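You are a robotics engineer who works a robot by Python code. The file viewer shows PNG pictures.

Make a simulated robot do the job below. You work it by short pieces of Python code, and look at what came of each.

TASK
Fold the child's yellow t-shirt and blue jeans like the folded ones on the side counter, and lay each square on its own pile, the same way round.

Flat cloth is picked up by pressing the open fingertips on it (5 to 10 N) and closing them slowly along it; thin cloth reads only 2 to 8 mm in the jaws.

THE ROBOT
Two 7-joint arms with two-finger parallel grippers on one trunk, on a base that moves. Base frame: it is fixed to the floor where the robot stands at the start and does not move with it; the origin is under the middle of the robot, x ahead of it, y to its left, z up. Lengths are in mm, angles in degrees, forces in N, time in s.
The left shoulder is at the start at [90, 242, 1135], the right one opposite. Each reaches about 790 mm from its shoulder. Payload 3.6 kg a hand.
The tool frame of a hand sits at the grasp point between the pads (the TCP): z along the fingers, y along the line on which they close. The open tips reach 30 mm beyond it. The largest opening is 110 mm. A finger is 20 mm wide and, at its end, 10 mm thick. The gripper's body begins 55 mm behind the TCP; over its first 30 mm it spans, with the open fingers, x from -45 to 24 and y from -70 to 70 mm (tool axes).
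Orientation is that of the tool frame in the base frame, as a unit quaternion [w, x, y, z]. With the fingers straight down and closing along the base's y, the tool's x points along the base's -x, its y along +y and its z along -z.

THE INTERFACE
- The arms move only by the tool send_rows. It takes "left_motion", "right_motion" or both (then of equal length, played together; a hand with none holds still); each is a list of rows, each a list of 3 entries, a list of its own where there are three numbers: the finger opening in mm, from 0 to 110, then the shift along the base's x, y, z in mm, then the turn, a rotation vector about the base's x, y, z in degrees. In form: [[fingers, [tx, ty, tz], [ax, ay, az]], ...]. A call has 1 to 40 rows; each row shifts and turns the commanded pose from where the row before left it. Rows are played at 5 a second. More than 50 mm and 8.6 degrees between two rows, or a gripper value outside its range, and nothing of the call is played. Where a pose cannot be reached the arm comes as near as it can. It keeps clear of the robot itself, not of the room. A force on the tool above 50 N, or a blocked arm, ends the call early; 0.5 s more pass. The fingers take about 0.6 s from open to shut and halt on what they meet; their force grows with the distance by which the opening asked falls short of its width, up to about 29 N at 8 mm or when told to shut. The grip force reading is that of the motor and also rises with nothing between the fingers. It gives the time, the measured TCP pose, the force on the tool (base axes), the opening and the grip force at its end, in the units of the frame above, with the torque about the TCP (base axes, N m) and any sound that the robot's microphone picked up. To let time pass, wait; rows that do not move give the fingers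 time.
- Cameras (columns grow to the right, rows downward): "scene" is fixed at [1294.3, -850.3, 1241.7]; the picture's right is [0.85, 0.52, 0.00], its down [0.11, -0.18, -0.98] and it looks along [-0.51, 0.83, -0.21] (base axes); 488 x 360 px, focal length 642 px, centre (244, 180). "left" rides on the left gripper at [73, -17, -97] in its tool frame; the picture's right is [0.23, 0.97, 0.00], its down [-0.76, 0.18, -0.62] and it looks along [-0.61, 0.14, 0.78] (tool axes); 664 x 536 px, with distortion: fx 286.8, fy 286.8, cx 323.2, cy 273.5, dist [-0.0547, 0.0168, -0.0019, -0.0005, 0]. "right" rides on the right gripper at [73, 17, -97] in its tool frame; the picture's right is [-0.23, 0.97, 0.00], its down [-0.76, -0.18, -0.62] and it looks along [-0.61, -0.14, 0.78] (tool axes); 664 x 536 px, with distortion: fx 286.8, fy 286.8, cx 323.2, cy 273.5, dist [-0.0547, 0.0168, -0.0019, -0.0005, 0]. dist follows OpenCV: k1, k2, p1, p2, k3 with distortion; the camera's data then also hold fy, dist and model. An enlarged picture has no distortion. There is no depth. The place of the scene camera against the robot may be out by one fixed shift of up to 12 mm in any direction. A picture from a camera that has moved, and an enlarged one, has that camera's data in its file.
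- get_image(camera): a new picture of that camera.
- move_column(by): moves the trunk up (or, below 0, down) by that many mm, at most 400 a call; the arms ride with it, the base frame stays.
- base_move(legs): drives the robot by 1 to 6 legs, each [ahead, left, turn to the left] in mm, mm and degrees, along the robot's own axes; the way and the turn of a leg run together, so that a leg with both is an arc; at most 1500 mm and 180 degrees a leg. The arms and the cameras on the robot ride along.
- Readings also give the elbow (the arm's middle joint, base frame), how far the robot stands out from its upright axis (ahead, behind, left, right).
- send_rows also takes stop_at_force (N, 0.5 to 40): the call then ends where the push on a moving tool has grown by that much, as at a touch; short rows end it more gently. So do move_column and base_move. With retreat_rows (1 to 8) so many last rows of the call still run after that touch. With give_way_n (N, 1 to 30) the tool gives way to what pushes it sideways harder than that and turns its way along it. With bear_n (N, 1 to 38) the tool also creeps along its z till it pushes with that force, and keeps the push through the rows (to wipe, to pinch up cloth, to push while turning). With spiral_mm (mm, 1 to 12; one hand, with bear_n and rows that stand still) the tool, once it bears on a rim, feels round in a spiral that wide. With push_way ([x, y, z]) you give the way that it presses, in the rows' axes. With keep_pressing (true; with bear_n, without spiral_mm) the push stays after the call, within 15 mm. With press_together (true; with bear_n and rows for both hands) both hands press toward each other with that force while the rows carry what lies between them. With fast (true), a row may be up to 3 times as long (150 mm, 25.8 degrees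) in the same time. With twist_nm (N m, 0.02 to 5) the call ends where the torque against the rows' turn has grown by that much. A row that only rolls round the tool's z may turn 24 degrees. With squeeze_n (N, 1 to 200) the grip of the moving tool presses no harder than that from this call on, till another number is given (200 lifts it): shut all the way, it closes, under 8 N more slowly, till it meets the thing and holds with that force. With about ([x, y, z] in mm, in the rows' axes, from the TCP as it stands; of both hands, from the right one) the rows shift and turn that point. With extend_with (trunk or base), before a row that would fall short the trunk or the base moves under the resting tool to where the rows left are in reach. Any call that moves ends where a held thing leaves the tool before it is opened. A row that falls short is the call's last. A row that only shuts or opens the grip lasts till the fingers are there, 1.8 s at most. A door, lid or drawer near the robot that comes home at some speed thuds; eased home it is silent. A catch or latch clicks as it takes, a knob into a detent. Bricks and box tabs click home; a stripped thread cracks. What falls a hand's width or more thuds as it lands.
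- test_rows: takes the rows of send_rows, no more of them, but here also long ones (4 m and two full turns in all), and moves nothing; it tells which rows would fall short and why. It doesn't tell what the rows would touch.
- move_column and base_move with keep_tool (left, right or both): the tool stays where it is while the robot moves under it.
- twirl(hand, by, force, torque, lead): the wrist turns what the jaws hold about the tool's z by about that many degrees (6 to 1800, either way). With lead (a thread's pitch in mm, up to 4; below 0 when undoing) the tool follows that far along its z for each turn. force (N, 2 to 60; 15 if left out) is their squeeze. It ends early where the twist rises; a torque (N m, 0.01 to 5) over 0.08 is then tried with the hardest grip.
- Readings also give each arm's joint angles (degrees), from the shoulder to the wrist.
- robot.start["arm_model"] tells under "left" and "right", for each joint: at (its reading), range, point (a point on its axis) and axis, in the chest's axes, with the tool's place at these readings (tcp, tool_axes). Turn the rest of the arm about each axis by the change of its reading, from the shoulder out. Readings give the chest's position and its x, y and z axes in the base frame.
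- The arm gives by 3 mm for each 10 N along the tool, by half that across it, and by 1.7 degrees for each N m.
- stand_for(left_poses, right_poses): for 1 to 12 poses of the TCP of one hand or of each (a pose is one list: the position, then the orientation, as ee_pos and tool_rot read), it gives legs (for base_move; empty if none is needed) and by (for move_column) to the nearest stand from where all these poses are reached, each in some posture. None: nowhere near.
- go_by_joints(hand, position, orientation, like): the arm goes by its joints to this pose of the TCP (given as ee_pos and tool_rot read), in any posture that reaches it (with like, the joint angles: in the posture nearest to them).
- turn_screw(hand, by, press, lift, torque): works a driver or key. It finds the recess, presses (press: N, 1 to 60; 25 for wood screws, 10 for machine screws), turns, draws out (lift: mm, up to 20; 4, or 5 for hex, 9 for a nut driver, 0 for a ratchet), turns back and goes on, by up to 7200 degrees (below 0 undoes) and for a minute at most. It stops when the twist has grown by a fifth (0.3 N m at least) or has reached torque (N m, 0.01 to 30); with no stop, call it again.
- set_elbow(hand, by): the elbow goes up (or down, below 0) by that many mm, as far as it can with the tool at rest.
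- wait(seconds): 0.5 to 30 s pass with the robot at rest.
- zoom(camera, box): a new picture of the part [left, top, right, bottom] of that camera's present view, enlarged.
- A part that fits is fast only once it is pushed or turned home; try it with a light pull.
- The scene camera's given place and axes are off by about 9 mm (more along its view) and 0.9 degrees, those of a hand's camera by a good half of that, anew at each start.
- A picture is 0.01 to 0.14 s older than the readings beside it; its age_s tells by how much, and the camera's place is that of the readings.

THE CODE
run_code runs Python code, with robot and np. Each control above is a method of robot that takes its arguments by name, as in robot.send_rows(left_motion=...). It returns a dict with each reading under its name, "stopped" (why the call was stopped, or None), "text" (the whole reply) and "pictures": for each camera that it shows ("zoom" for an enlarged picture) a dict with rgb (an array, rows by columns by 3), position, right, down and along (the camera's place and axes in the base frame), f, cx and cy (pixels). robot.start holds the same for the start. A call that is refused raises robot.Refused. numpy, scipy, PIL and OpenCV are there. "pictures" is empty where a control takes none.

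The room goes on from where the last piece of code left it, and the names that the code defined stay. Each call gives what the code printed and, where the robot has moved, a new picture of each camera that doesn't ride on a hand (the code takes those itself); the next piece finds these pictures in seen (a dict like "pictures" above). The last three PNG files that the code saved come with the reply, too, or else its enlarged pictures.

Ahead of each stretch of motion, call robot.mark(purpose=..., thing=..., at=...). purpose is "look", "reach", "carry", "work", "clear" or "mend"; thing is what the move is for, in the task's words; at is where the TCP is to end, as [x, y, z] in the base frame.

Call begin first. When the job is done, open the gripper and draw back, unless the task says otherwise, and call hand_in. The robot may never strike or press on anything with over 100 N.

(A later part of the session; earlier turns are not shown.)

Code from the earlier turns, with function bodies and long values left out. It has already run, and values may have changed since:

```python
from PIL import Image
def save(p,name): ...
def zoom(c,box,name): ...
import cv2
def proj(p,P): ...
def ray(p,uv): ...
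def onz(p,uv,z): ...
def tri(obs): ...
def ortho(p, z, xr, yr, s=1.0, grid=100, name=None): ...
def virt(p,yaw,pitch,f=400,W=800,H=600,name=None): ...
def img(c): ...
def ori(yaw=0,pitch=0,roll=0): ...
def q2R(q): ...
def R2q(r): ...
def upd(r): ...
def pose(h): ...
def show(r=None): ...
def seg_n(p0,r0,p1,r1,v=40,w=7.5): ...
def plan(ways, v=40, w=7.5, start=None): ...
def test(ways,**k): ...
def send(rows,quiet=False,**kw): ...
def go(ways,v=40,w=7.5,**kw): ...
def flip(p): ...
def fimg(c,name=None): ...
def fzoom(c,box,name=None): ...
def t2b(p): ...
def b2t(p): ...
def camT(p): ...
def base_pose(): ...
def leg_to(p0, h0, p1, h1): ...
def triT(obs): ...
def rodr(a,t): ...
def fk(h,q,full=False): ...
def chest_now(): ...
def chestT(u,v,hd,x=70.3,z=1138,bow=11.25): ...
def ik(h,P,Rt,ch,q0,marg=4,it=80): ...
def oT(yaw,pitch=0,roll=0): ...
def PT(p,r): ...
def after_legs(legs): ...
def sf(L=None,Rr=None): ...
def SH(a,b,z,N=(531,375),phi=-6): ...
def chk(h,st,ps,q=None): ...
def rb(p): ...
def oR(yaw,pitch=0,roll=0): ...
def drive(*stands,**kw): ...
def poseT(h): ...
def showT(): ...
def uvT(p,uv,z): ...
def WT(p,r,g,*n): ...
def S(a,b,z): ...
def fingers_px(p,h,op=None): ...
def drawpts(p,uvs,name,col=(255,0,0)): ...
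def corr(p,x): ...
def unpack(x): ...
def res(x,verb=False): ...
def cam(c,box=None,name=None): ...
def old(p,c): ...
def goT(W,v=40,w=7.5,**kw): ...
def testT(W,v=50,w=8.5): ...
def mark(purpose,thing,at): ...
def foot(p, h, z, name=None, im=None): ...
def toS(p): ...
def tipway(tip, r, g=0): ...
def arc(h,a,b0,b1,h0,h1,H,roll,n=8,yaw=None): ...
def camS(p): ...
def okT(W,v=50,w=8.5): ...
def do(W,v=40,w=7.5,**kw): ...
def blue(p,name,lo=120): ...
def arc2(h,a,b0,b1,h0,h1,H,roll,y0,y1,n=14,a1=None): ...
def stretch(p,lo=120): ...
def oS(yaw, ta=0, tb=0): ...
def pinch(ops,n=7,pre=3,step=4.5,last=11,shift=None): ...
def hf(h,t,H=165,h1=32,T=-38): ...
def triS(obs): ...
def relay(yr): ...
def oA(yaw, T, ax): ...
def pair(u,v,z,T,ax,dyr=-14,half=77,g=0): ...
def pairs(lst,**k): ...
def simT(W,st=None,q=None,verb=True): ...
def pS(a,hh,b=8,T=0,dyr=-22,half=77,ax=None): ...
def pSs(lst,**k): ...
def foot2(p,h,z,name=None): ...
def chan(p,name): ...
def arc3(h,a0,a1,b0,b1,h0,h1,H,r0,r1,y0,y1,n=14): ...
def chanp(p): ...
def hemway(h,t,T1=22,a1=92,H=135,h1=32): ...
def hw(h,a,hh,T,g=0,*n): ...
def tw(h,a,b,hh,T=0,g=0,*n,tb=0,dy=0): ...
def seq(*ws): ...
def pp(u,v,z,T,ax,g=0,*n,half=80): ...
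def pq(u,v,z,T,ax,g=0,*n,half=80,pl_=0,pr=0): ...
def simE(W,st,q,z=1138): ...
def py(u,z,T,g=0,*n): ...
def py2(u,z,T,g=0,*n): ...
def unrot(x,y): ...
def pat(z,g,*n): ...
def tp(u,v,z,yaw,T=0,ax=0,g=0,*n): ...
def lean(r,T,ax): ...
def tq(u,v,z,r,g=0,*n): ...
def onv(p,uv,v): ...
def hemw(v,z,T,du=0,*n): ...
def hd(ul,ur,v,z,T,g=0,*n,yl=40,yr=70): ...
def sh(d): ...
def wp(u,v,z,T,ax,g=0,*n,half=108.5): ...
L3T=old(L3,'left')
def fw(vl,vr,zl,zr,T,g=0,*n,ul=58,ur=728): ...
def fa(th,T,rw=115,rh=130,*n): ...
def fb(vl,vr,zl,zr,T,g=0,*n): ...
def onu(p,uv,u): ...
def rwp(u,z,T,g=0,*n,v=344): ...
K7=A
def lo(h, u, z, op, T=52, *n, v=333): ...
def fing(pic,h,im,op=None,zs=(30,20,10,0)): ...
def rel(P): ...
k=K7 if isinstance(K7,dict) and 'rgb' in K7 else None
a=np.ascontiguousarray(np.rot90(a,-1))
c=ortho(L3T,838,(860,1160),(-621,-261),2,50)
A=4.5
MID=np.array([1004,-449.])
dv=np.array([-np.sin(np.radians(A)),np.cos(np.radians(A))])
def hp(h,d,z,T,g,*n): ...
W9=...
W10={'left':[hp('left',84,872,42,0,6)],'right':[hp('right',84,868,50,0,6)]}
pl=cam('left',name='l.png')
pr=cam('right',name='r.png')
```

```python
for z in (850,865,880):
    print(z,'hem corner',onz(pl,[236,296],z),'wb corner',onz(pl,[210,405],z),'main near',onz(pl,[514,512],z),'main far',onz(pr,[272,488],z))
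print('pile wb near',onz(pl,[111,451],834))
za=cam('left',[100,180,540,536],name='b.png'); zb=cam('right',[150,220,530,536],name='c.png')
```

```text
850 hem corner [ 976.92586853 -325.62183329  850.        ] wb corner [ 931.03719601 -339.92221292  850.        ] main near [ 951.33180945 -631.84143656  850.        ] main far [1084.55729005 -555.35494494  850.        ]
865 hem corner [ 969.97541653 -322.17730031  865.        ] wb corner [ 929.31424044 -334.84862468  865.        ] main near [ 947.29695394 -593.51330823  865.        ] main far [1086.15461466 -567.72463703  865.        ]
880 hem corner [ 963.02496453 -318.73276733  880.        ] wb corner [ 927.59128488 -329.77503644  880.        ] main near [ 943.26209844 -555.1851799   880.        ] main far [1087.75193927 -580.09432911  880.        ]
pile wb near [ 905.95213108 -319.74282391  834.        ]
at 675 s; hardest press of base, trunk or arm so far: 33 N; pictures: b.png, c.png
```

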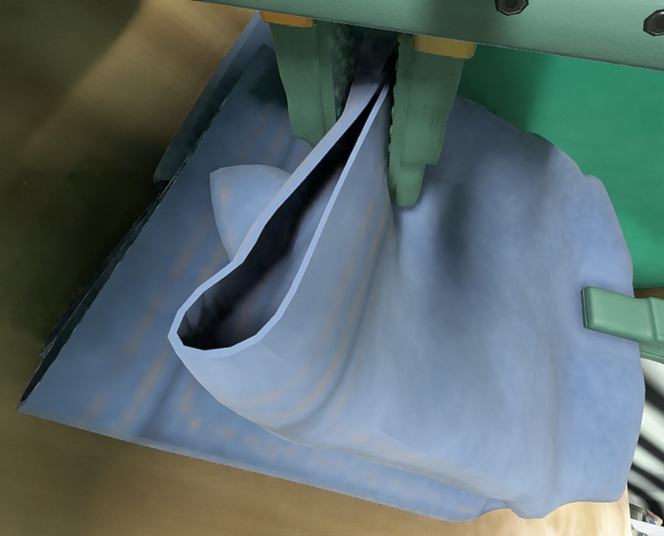

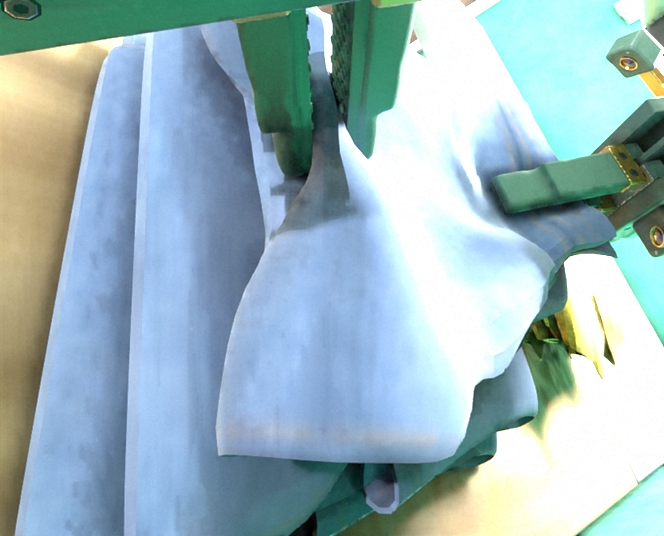

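```python
W11={'left':[hp('left',88,881,43,30,3),hp('left',106,889,43,48,4),hp('left',140,905,40,60,5),hp('left',150,985,30,70,4)],
     'right':[hp('right',86,875,50,22,3),hp('right',104,882,50,36,4),hp('right',134,900,48,50,5),hp('right',145,985,40,60,4)]}
simT(W11)
mark('clear','folded jeans',W11['left'][-1][0])
r=do(W11)
pl=cam('left',name='l.png'); pr=cam('right',name='r.png'); print(pr['position'])
```

```text
left [ 995. -341.  903.] err 0.0 [ 77.  37. -83.  89. 120. -59.  57.] elb [ 779.  -13. 1084.]
left [ 994. -323.  911.] err 0.0 [ 78.  40. -83.  90. 122. -61.  56.] elb [ 7.720e+02 -1.000e+00  1.089e+03]
left [ 992. -290.  928.] err 0.0 [ 81.  44. -83.  93. 124. -65.  58.] elb [ 762.   17. 1106.]
left [ 991. -285. 1011.] err 0.0 [ 96.  43. -87.  96. 129. -80.  74.] elb [ 777.   13. 1168.]
right [1013. -558.  894.] err 0.0 [ 69.  43. -73.  80. -83.  71.  -3.] elb [ 782. -855. 1062.]
right [1014. -576.  901.] err 0.0 [ 69.  45. -72.  80. -82.  73.  -5.] elb [ 778. -864. 1068.]
right [1016. -605.  920.] err 0.0 [ 72.  48. -73.  81. -83.  77.  -6.] elb [ 772. -878. 1084.]
right [1017. -613. 1008.] err 0.0 [ 86.  51. -75.  87. -89.  87.   4.] elb [ 781. -886. 1136.]
t 679.0 stopped None
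left [ 990.9 -283.1 1010.2] z [ 0.04 -0.49 -0.87] yaw 4.7 F [-0.2  0.5  0.6] op 70.3 gf 0.1 J [ 96  43 -86  96 128 -80  75] elb [ 777.   14. 1167.]
right [1016.6 -614.7 1007.6] z [-0.05  0.64 -0.77] yaw -175.9 F [-0.2  0.1 -0.1] op 60.2 gf 0.0 J [ 86  51 -74  88 -90  88   4] elb [ 779. -888. 1136.]
base [ 474. -434.] 2.3 trunk [-295.0, 468.0] chest [ 528. -431. 1181.] out [640.0, 320.0, 500.0, 540.0]
>> ['hardest press of base, trunk or arm so far: 33 N', 'stops so far: 1']
[1098.51016494 -685.6070372  1079.52385338]
at 679 s; hardest press of base, trunk or arm so far: 33 N; pictures: scene, l.png, r.png
```

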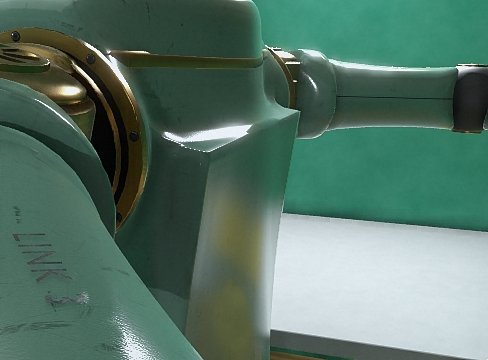

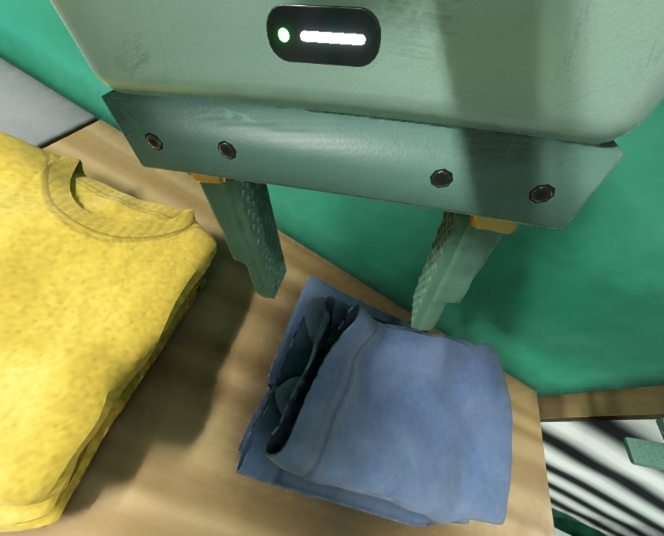

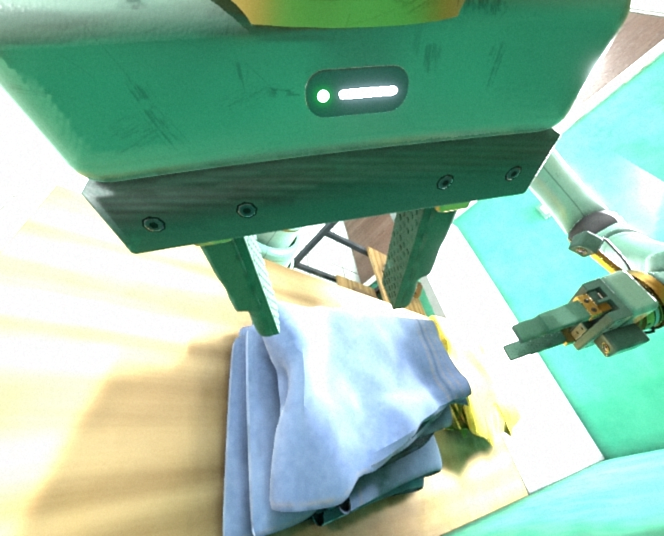

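```python
za=cam('left',[220,260,540,536]); im=(np.clip(za['rgb']/210,0,1)**0.75*255).astype(np.uint8); Image.fromarray(im).save('b.png')
zb=cam('right',[200,280,500,536],name='c.png')
a=ortho(za,872,(860,1160),(-620,-260),2,50); b=ortho(zb,872,(860,1160),(-620,-260),2,50); c=ortho(L3T,838,(860,1160),(-620,-260),2,50)
Image.fromarray(np.hstack([a,b,c])).save('a.png')
```

```text
at 679 s; hardest press of base, trunk or arm so far: 33 N; pictures: b.png, c.png, a.png
```

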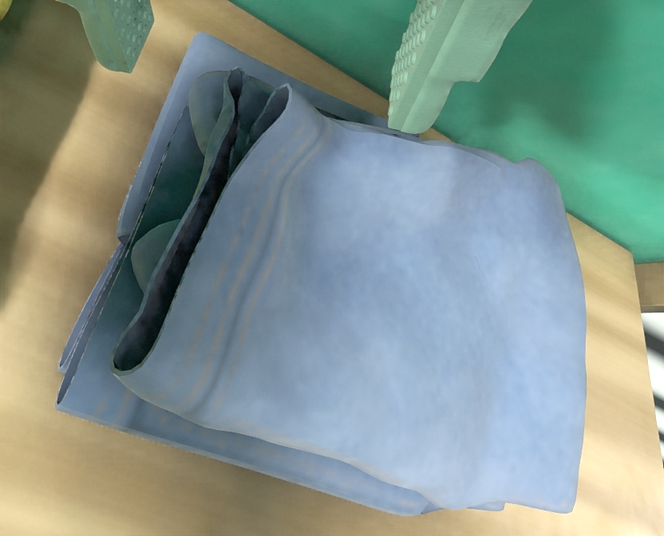

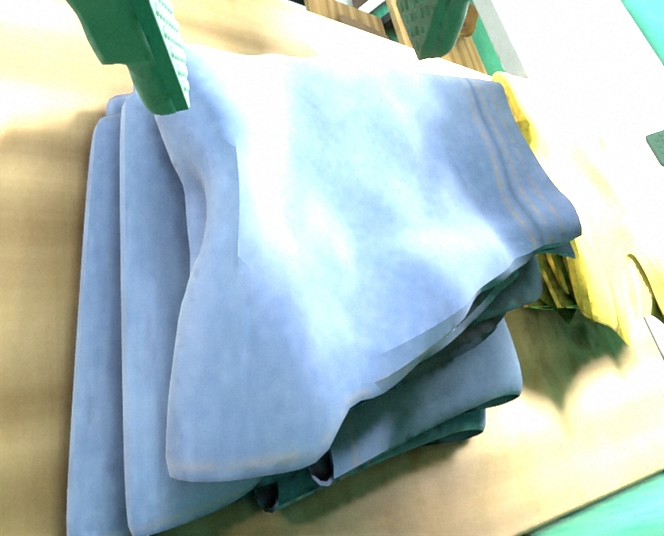

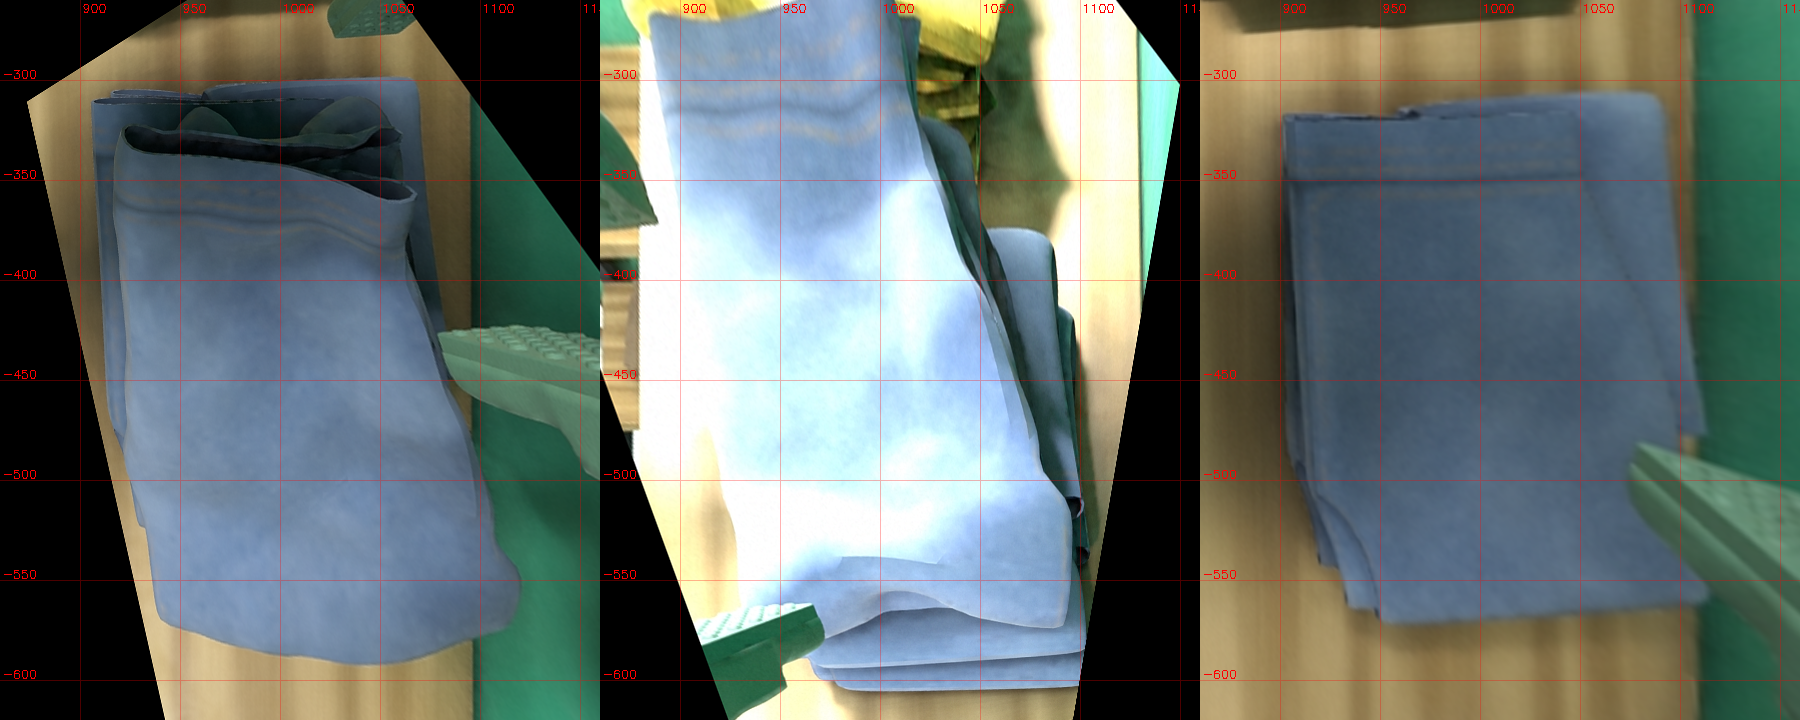

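```python
print('wb far top',tri([(za,[288,87]),(zb,[579,230])]))
print('wb far low',tri([(za,[237,70]),(zb,[574,255])]))
print('wb near',tri([(za,[122,376]),(zb,[497,83])]))
print('wb seam far',tri([(za,[333,122]),(zb,[520,262])]))
print('wb seam near',tri([(za,[205,425]),(zb,[470,80])]))
print('main far',tri([(za,[548,168]),(zb,[170,470])]))
print('hem far',tri([(za,[200,74]),(zb,[540,290])]))
print('main near',tri([(za,[572,512]),(zb,[150,70])]))
print('pile hem far',tri([(za,[202,33]),(zb,[520,390])]))
```

```text
wb far top (array([1027.3, -337.8,  919.1]), [6.9, 6.9])
wb far low (array([1033.6, -319.3,  900.7]), [6.3, 6.3])
wb near (array([ 916. , -322.3,  897.4]), [4.2, 4.2])
wb seam far (array([1038.4, -375.8,  897.8]), [6.2, 6.2])
wb seam near (array([ 916. , -354.9,  895.6]), [0.3, 0.3])
main far (array([1103. , -564.8,  873.5]), [15.1, 15.1])
hem far (array([1042.5, -312.5,  866.4]), [5.8, 5.8])
main near (array([ 942.6, -577.6,  864.4]), [2.5, 2.5])
pile hem far (array([1087.2, -312.3,  830. ]), [7.1, 7.1])
at 679 s; hardest press of base, trunk or arm so far: 33 N; pictures: none, as the robot has not moved
```

```python
zc=cam('left',[240,285,380,470]); im=(np.clip(zc['rgb']/130,0,1)**0.6*255).astype(np.uint8); Image.fromarray(im).save('b.png')
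zd=cam('right',[340,370,490,530]); im=(np.clip(zd['rgb']/255,0,1)**0.7*255).astype(np.uint8); Image.fromarray(im).save('c.png')
```

```text
at 679 s; hardest press of base, trunk or arm so far: 33 N; pictures: b.png, c.png
```

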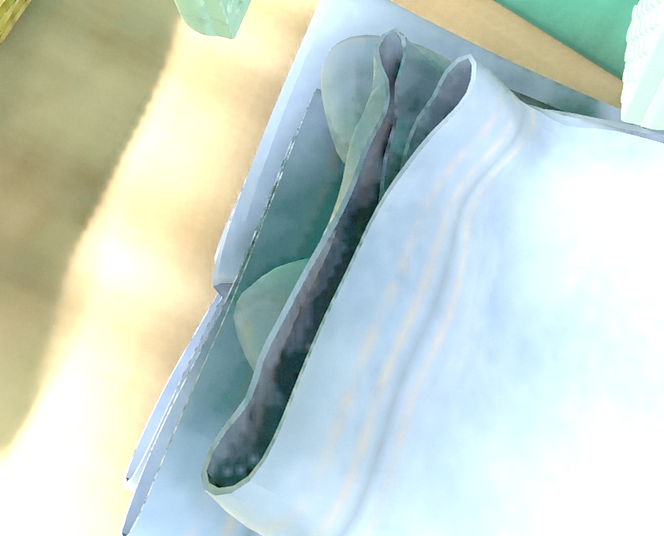

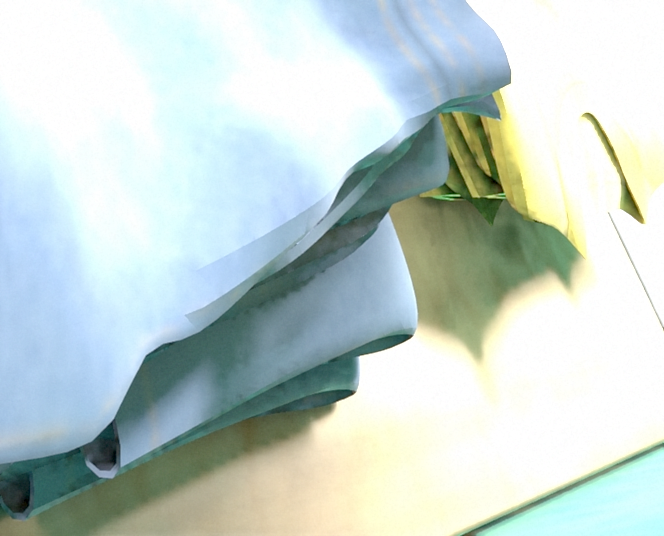

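```python
oP=oT(-85.5)
W12={'left':[tq(992,-335,975,oA(-45,12,-85.5),45,6),tq(992,-368,925,oP,24,6)]}
simT(W12); simT({'left':[tq(992,-368,865,oP,24)]})
```

```text
left [ 992. -329. 1004.] err 0.1 [ 98.  29. -86.  91. 125. -99.  45.] elb [ 821.  -54. 1175.]
left [ 992. -368.  955.] err 0.1 [  93.   16.  -87.   83.  120. -110.   14.] elb [ 842. -120. 1147.]
left [ 992. -368.  895.] err 0.0 [  86.   15.  -89.   80.  111. -104.   10.] elb [ 837. -125. 1112.]
at 679 s; hardest press of base, trunk or arm so far: 33 N; pictures: none, as the robot has not moved
```

```python
oP=oA(-85.5,20,-85.5)
W12={'left':[tq(992,-335,972,oA(-42,24,-85.5),45,6),tq(992,-368,918,oP,24,6)]}
simT(W12); simT({'left':[tq(992,-368,865,oP,24)]})
mark('reach','folded jeans',W12['left'][-1][0])
r=do(W12)
W13={'left':[tq(992,-368,858,oP,24,12)]}
mark('work','folded jeans',W13['left'][-1][0])
r=do(W13,stop_at_force=7)
pl=cam('left',name='l.png'); zb=cam('right',[200,280,520,536],name='c.png')
```

```text
left [ 991. -323.  999.] err 0.2 [ 92.  35. -81.  94. 123. -88.  39.] elb [ 802.  -23. 1150.]
left [ 991. -358.  946.] err 0.0 [ 84.  27. -79.  91. 113. -91.   0.] elb [ 815.  -60. 1109.]
left [ 991. -358.  893.] err 0.2 [ 79.  27. -80.  88. 107. -86.  -4.] elb [ 809.  -64. 1082.]
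t 682.0 stopped None
left [ 992.1 -358.4  945.8] z [ 0.03 -0.34 -0.94] yaw -85.8 F [-0.9  0.2  0.6] op 24.1 gf 0.1 J [ 84  27 -80  91 113 -90   0] elb [ 815.  -60. 1112.]
right [1016.6 -614.9 1007.5] z [-0.05  0.64 -0.77] yaw -175.9 F [-0.4  0.2 -0.1] op 60.2 gf 0.0 J [ 85  51 -74  88 -90  88   4] elb [ 779. -888. 1136.]
base [ 474. -434.] 2.3 trunk [-295.0, 468.0] chest [ 528. -431. 1181.] out [640.0, 320.0, 430.0, 540.0]
>> ['hardest press of base, trunk or arm so far: 33 N', 'stops so far: 1']
t 684.5 stopped stopped in row 10 (left hand): the force on the tool changed by as much as was asked; the commanded pose now lies on the row's line, as far along as the tool got
left [ 990.7 -358.3  909.8] z [ 0.03 -0.34 -0.94] yaw -85.5 F [-0.6  0.4  4.2] op 24.1 gf 0.1 J [ 80  27 -80  89 108 -87  -3] elb [ 811.  -62. 1091.]
right [1016.1 -614.8 1007.7] z [-0.05  0.64 -0.77] yaw -175.9 F [-0.3  0.4  0. ] op 60.2 gf 0.1 J [ 85  51 -74  88 -90  88   4] elb [ 779. -888. 1136.]
base [ 474. -434.] 2.3 trunk [-295.0, 468.0] chest [ 528. -431. 1181.] out [640.0, 320.0, 420.0, 540.0]
>> ['hardest press of base, trunk or arm so far: 33 N', 'stops so far: 1', "stopped in row 10 (left hand): the force on the tool changed by as much as was asked; the commanded pose now lies on the row's line, as far along as the tool got"]
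at 684 s; hardest press of base, trunk or arm so far: 33 N; pictures: scene, l.png, c.png
```

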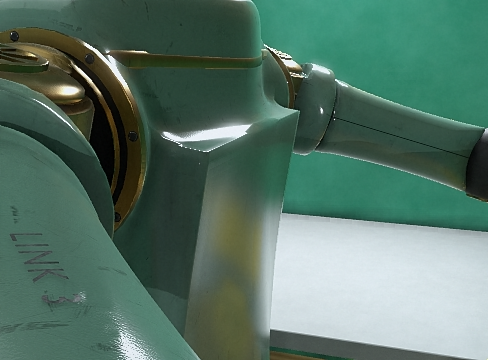

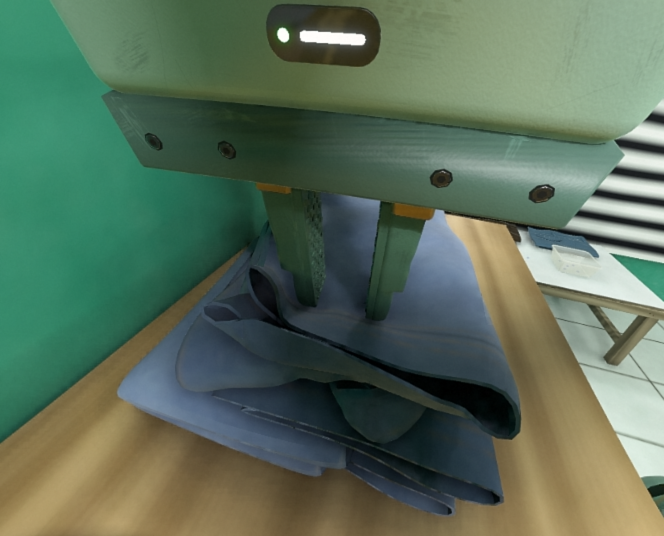

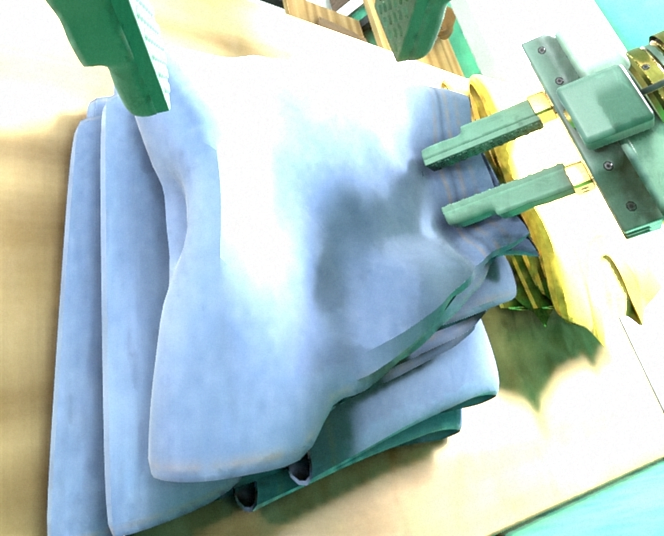

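```python
zc=cam('left',[150,240,540,520]); im=(np.clip(zc['rgb']/150,0,1)**0.6*255).astype(np.uint8); Image.fromarray(im).save('b.png')
print(zc['position'])
for px in ([380,442],[333,385],[420,410],[180,385],[290,383],[500,503],[215,395]): print(px,[onz(pl,px,z).round() for z in (840,850,860)])
```

```text
[ 967.97356283 -254.95675291  976.75776023]
[380, 442] [array([ 958., -325.,  840.]), array([ 959., -319.,  850.]), array([ 959., -314.,  860.])]
[333, 385] [array([ 987., -345.,  840.]), array([ 986., -339.,  850.]), array([ 984., -332.,  860.])]
[420, 410] [array([ 941., -346.,  840.]), array([ 943., -340.,  850.]), array([ 945., -333.,  860.])]
[180, 385] [array([1061., -318.,  840.]), array([1054., -313.,  850.]), array([1047., -309.,  860.])]
[290, 383] [array([1009., -339.,  840.]), array([1006., -332.,  850.]), array([1003., -326.,  860.])]
[500, 503] [array([ 907., -317.,  840.]), array([ 911., -312.,  850.]), array([ 916., -308.,  860.])]
[215, 395] [array([1041., -319.,  840.]), array([1036., -315.,  850.]), array([1030., -310.,  860.])]
at 684 s; hardest press of base, trunk or arm so far: 33 N; pictures: b.png
```

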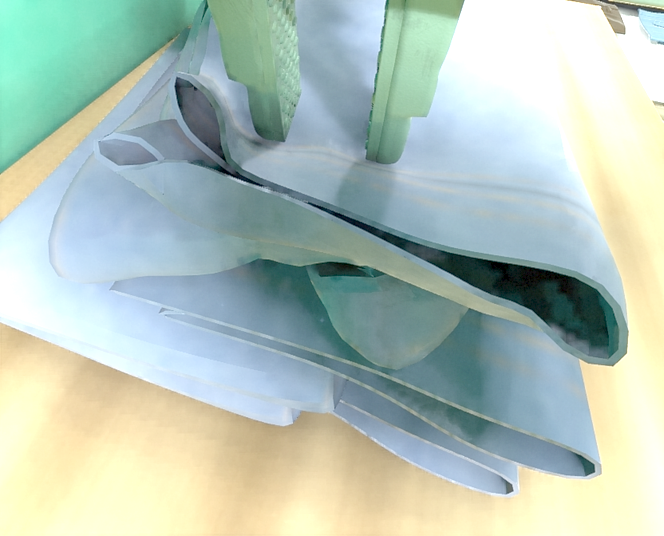

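```python
W13={'left':[tq(992,-366,862,oP,24,8)]}
mark('work','folded jeans',W13['left'][-1][0])
r=do(W13,stop_at_force=9)
zc=cam('left',[150,240,540,520]); im=(np.clip(zc['rgb']/150,0,1)**0.6*255).astype(np.uint8); Image.fromarray(im).save('b.png')
zb=cam('right',[200,280,520,536],name='c.png')
```

```text
t 686.0 stopped stopped in row 5 (left hand): the force on the tool changed by as much as was asked; the commanded pose now lies on the row's line, as far along as the tool got
left [ 991.  -357.1  907.3] z [ 0.03 -0.34 -0.94] yaw -85.5 F [-1.3  0.6  6.7] op 24.1 gf 0.0 J [ 80  27 -80  89 108 -87  -3] elb [ 810.  -62. 1089.]
right [1015.7 -615.  1007.9] z [-0.05  0.64 -0.77] yaw -175.9 F [-0.4  0.2  0.2] op 60.2 gf 0.0 J [ 85  51 -74  88 -90  88   4] elb [ 779. -888. 1136.]
base [ 474. -434.] 2.3 trunk [-295.0, 468.0] chest [ 527. -431. 1181.] out [640.0, 320.0, 430.0, 540.0]
>> ['hardest press of base, trunk or arm so far: 33 N', 'stops so far: 1', "stopped in row 5 (left hand): the force on the tool changed by as much as was asked; the commanded pose now lies on the row's line, as far along as the tool got"]
at 686 s; hardest press of base, trunk or arm so far: 33 N; pictures: scene, b.png, c.png
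```

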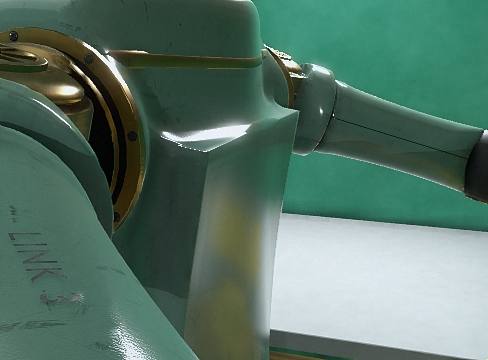

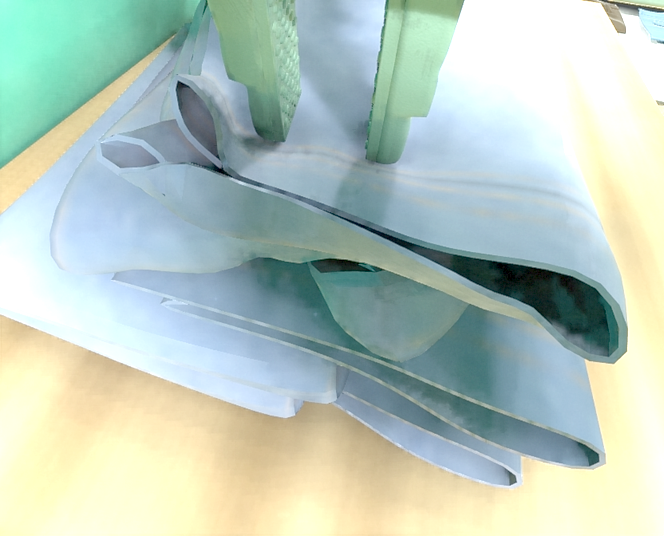

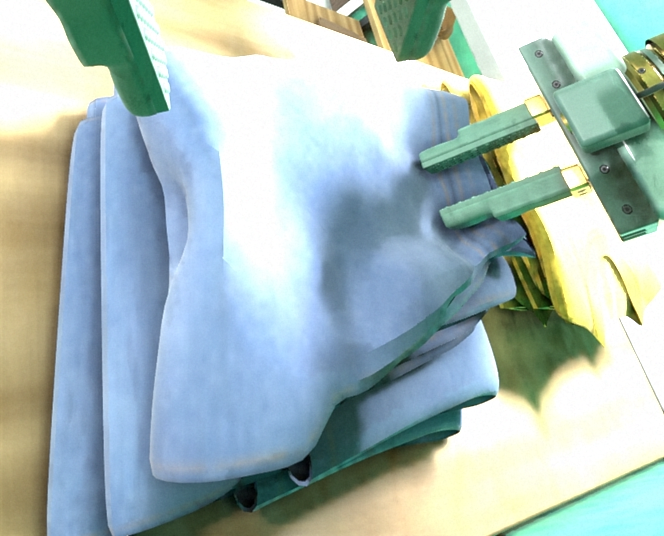

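```python
print('near lobe',tri([(za,[133,255]),(zc,[398,360])]))
print('far lobe',tri([(za,[191,95]),(zc,[54,250])]))
print('pile wb far',tri([(za,[186,108]),(zc,[112,278])]))
zc0=zc
oS=oA(-85.5,40,-85.5)
W14={'left':[tq(992,-360,925,oA(-85.5,24,-85.5),20,3),tq(991,-315,925,oA(-85.5,33,-85.5),8,3),tq(990,-300,893,oS,0,3)]}
simT(W14); simT({'left':[tq(992,-338,853,oS,0)]})
mark('mend','folded jeans',W14['left'][-1][0])
r=do(W14)
pl=cam('left',name='l.png')
zc=cam('left',[150,200,540,480]); im=(np.clip(zc['rgb']/150,0,1)**0.6*255).astype(np.uint8); Image.fromarray(im).save('b.png')
zb=cam('right',[200,280,560,536],name='c.png'); print(pl['position'])
```

```text
near lobe (array([ 959.6, -316.6,  857.8]), [2.2, 2.2])
far lobe (array([1036.5, -306.7,  873.4]), [5.0, 5.0])
pile wb far (array([1039.2, -316.5,  845.6]), [0.6, 0.6])
left [ 991. -348.  952.] err 0.0 [ 83.  31. -77.  92. 114. -88.  -3.] elb [ 806.  -44. 1107.]
left [ 990. -299.  950.] err 0.2 [ 76.  40. -70.  95. 117. -82. -16.] elb [7.700e+02 1.000e+00 1.089e+03]
left [ 988. -281.  916.] err 0.1 [ 68.  43. -66.  92. 119. -76. -29.] elb [ 746.   13. 1062.]
left [ 990. -319.  876.] err 0.1 [ 65.  37. -68.  88. 112. -71. -30.] elb [ 757.  -14. 1040.]
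t 688.3 stopped None
left [ 988.7 -280.6  913.2] z [ 0.04 -0.64 -0.77] yaw -85.6 F [-0.7  0.2  0.9] op 0.0 gf 22.7 J [ 67  43 -66  92 119 -76 -29] elb [ 746.   13. 1060.]
right [1016.7 -615.1 1007.8] z [-0.05  0.64 -0.77] yaw -175.9 F [-0.5  0.1  0.2] op 60.2 gf 0.1 J [ 85  51 -74  88 -90  88   4] elb [ 779. -888. 1136.]
base [ 474. -434.] 2.3 trunk [-295.0, 468.0] chest [ 528. -431. 1181.] out [640.0, 320.0, 510.0, 540.0]
>> ['hardest press of base, trunk or arm so far: 33 N', 'stops so far: 1']
[ 965.08826059 -161.08977351  940.65141466]
at 688 s; hardest press of base, trunk or arm so far: 33 N; pictures: scene, l.png, b.png, c.png
```

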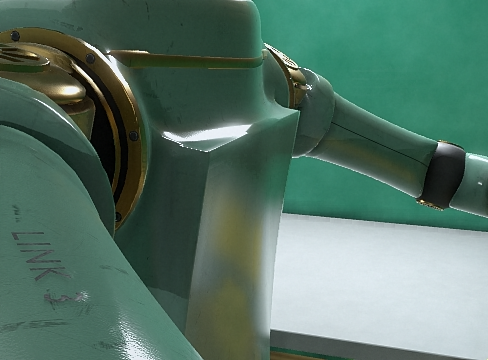

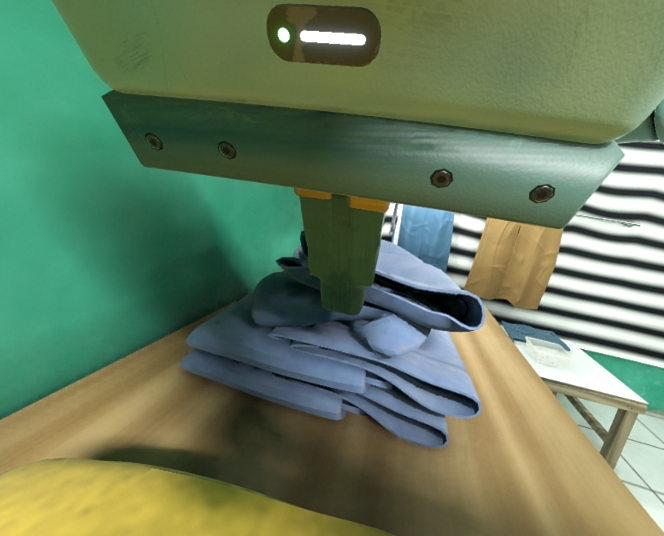

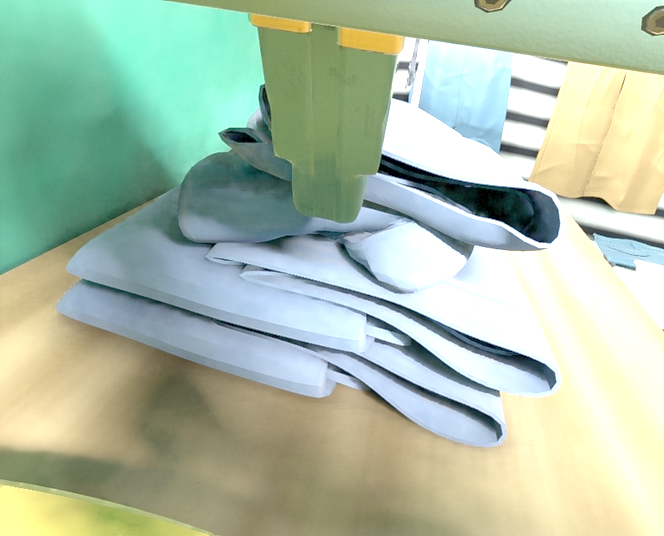

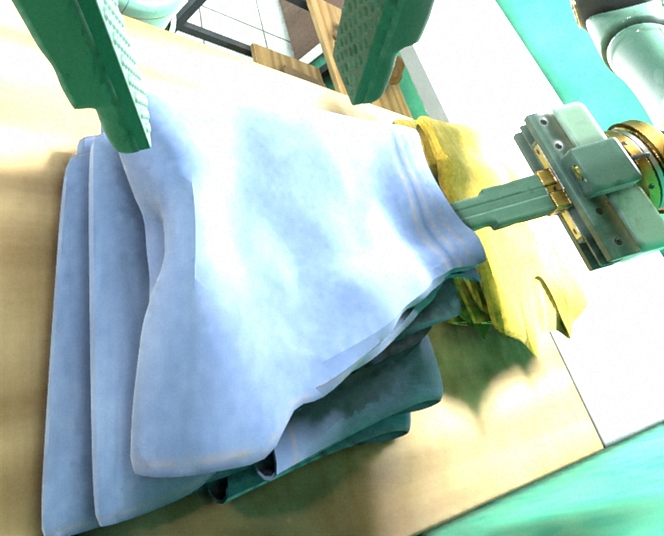

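```python
for n,a,b in [('near inner',[310,262],[340,240]),('near tip',[398,360],[410,291]),('near outer',[465,310],[473,250]),('far outer',[58,265],[184,235]),('wb low far',[98,147],[220,135]),('wb near',[625,345],[558,235]),('pile wb far',[112,278],[207,257]),('far lobe foot',[240,262],[300,238])]:
    print(n,tri([(zc0,a),(zc,b)]))
ze=cam('left',[240,255,440,375]); im=(np.clip(ze['rgb']/150,0,1)**0.7*255).astype(np.uint8); im=np.ascontiguousarray(im)
for u in range(950,1051,10):
    for v,c in ((-320,(255,0,0)),(-340,(255,255,0))):
        q=proj(ze,np.array([u,v,847.])); cv2.circle(im,(int(q[0]),int(q[1])),2,c,-1)
        if u%50==0: cv2.putText(im,str(u),(int(q[0])-10,int(q[1])+14),0,0.4,c,1)
Image.fromarray(im).save('a.png')
```

```text
near inner (array([ 986.9, -330.4,  860.7]), [1.4, 1.4])
near tip (array([ 958.4, -316. ,  855.5]), [0.3, 0.3])
near outer (array([ 943.6, -322.4,  873.1]), [3.0, 3.0])
far outer (array([1045.3, -308.5,  858.3]), [2.3, 2.3])
wb low far (array([1037.6, -319.4,  894.6]), [0.8, 0.8])
wb near (array([ 919. , -315.7,  887.7]), [1.2, 1.2])
pile wb far (array([1037.5, -315.5,  847.3]), [1.2, 1.2])
far lobe foot (array([1003.1, -324.3,  860.3]), [0.2, 0.2])
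at 688 s; hardest press of base, trunk or arm so far: 33 N; pictures: a.png
```

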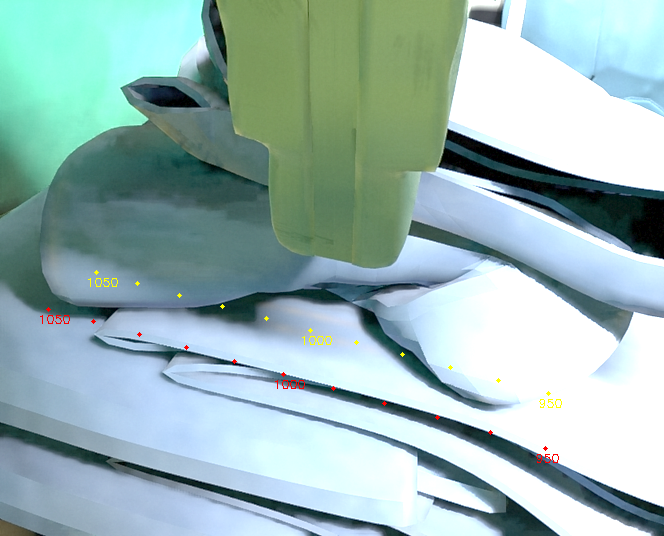

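```python
W15={'left':[tq(994,-306,874,oS,0,2),tq(995,-324,857,oS,0,4)]}
mark('mend','folded jeans',W15['left'][-1][0])
r=do(W15,stop_at_force=4)
ze=cam('left',[200,230,500,420]); im=(np.clip(ze['rgb']/150,0,1)**0.7*255).astype(np.uint8); Image.fromarray(im).save('a.png'); print(ze['position'])
```

```text
t 690.7 stopped stopped in row 6 (left hand): the force on the tool changed by as much as was asked; the commanded pose now lies on the row's line, as far along as the tool got
left [ 993.  -302.9  882.3] z [ 0.05 -0.64 -0.76] yaw -85.6 F [-0.7  1.4  1.3] op 0.0 gf 22.5 J [ 64  39 -67  89 114 -72 -31] elb [ 752.   -6. 1042.]
right [1016.5 -615.1 1007.7] z [-0.05  0.64 -0.77] yaw -175.9 F [-0.4  0.2  0.1] op 60.2 gf 0.1 J [ 85  51 -74  88 -90  88   4] elb [ 779. -888. 1136.]
base [ 474. -434.] 2.3 trunk [-295.0, 468.0] chest [ 528. -431. 1181.] out [640.0, 320.0, 490.0, 540.0]
>> ['hardest press of base, trunk or arm so far: 33 N', 'stops so far: 1', "stopped in row 6 (left hand): the force on the tool changed by as much as was asked; the commanded pose now lies on the row's line, as far along as the tool got"]
[ 969.1187405  -183.13481499  908.76108174]
at 691 s; hardest press of base, trunk or arm so far: 33 N; pictures: scene, a.png
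```

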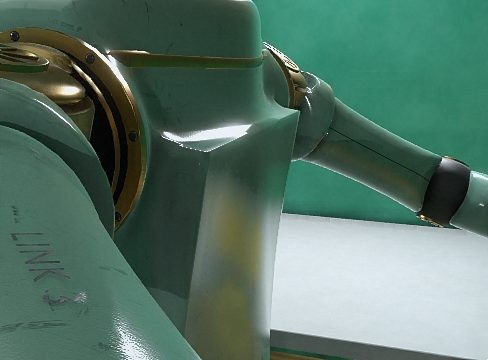

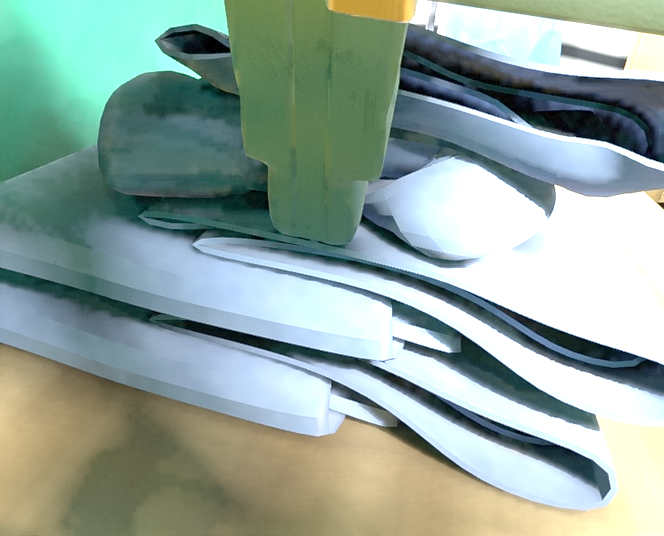

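```python
W16={'left':[tq(991,-323,859.5,oS,22,4),tq(987,-323,859,oS,48,6)]}
mark('mend','folded jeans',W16['left'][-1][0])
r=do(W16)
ze=cam('left',[170,230,520,440]); im=(np.clip(ze['rgb']/150,0,1)**0.7*255).astype(np.uint8); Image.fromarray(im).save('a.png')
zb=cam('right',[200,280,560,536],name='c.png')
```

```text
t 692.8 stopped None
left [ 986.2 -303.1  881.7] z [ 0.05 -0.64 -0.77] yaw -85.2 F [1.3 2.7 2. ] op 47.9 gf 0.1 J [ 64  40 -67  91 113 -72 -29] elb [ 749.   -2. 1042.]
right [1016.8 -614.7 1007.7] z [-0.05  0.64 -0.77] yaw -175.9 F [-0.4  0.2  0. ] op 60.2 gf 0.1 J [ 85  51 -74  88 -90  88   4] elb [ 779. -888. 1136.]
base [ 474. -434.] 2.3 trunk [-295.0, 468.0] chest [ 528. -431. 1181.] out [640.0, 320.0, 500.0, 540.0]
>> ['hardest press of base, trunk or arm so far: 33 N', 'stops so far: 1']
at 693 s; hardest press of base, trunk or arm so far: 33 N; pictures: scene, a.png, c.png
```

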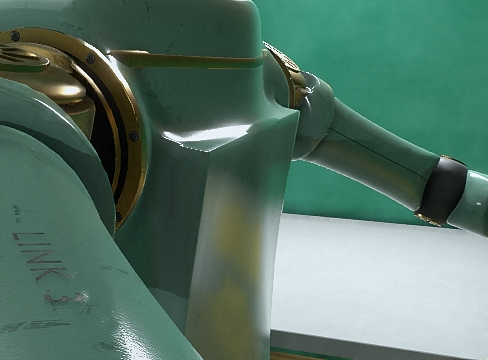

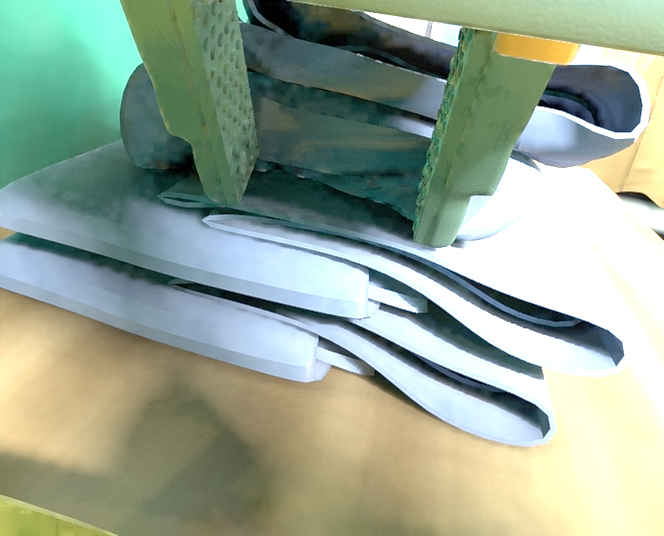

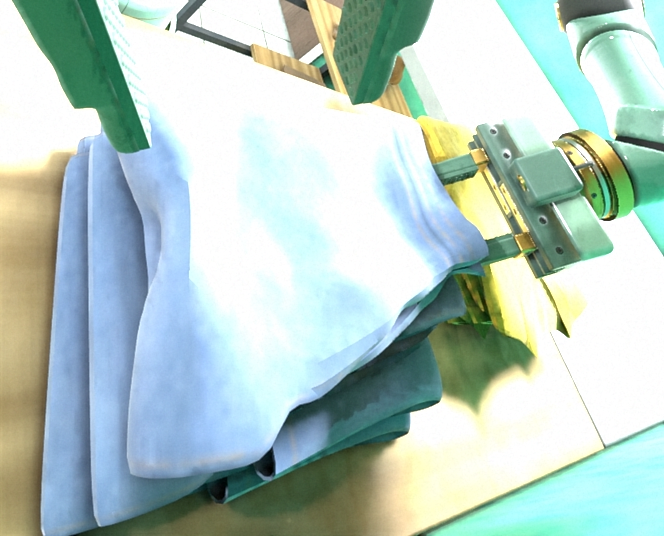

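```python
W17={'left':[tq(984,-319,859,oS,72,6)]}
mark('mend','folded jeans',W17['left'][-1][0])
r=do(W17)
ze=cam('left',[150,230,540,440]); im=(np.clip(ze['rgb']/150,0,1)**0.7*255).astype(np.uint8); Image.fromarray(im).save('a.png')
zb=cam('right',[200,280,560,536],name='c.png')
```

```text
t 694.6 stopped None
left [ 981.6 -300.3  881.9] z [ 0.05 -0.64 -0.76] yaw -85.5 F [-0.4  1.2  0.9] op 72.1 gf 0.0 J [ 64  40 -67  92 114 -72 -30] elb [ 746.    2. 1042.]
right [1016.7 -615.1 1007.7] z [-0.05  0.64 -0.77] yaw -175.9 F [-0.5  0.2  0.2] op 60.2 gf 0.1 J [ 85  51 -74  88 -90  88   4] elb [ 779. -888. 1136.]
base [ 474. -434.] 2.3 trunk [-295.0, 468.0] chest [ 528. -431. 1181.] out [640.0, 320.0, 500.0, 540.0]
>> ['hardest press of base, trunk or arm so far: 33 N', 'stops so far: 1']
at 695 s; hardest press of base, trunk or arm so far: 33 N; pictures: scene, a.png, c.png
```

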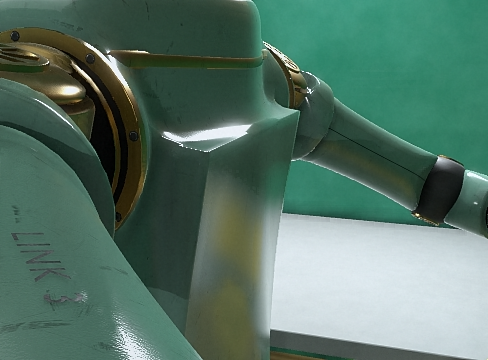

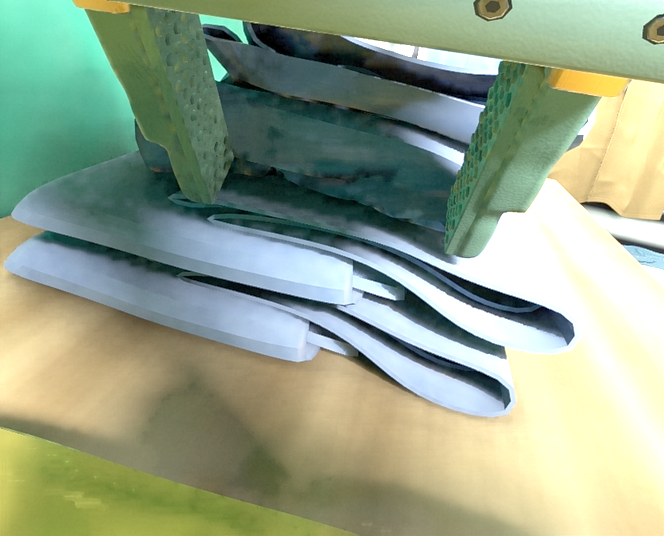

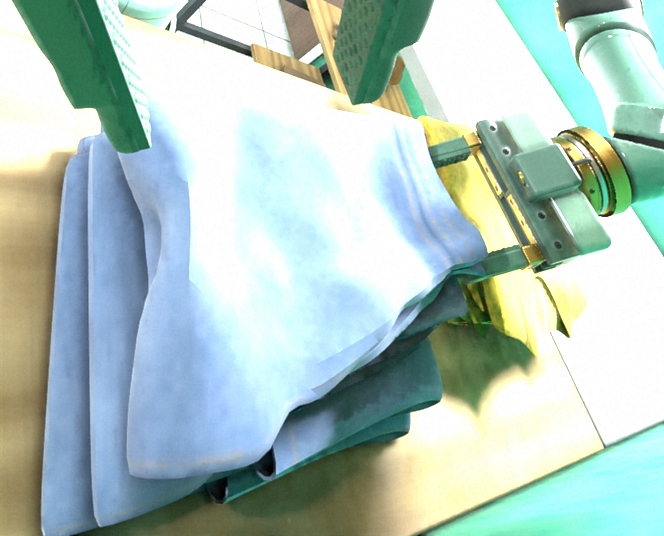

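```python
W18={'left':[tq(983,-297,884,oS,72,3),tq(981,-300,935,oA(-85.5,32,-85.5),76,3)]}
mark('mend','folded jeans',W18['left'][-1][0])
r=do(W18)
pl=cam('left',name='l.png')
zf=cam('left',[150,250,540,520]); im=(np.clip(zf['rgb']/170,0,1)**0.7*255).astype(np.uint8); Image.fromarray(im).save('a.png')
zb=cam('right',[200,280,560,536],name='c.png')
```

```text
t 697.2 stopped None
left [ 979.5 -284.4  960.1] z [ 0.04 -0.53 -0.85] yaw -85.8 F [-0.2  0.8  0.5] op 74.9 gf 0.1 J [ 76  43 -69  98 119 -85 -14] elb [ 762.   14. 1095.]
right [1016.7 -615.1 1007.7] z [-0.05  0.64 -0.77] yaw -175.9 F [-0.2  0.   0. ] op 60.2 gf 0.1 J [ 85  51 -74  88 -90  88   4] elb [ 779. -888. 1136.]
base [ 474. -434.] 2.3 trunk [-295.0, 468.0] chest [ 528. -431. 1181.] out [640.0, 320.0, 510.0, 540.0]
>> ['hardest press of base, trunk or arm so far: 33 N', 'stops so far: 1']
at 697 s; hardest press of base, trunk or arm so far: 33 N; pictures: scene, l.png, a.png, c.png
```

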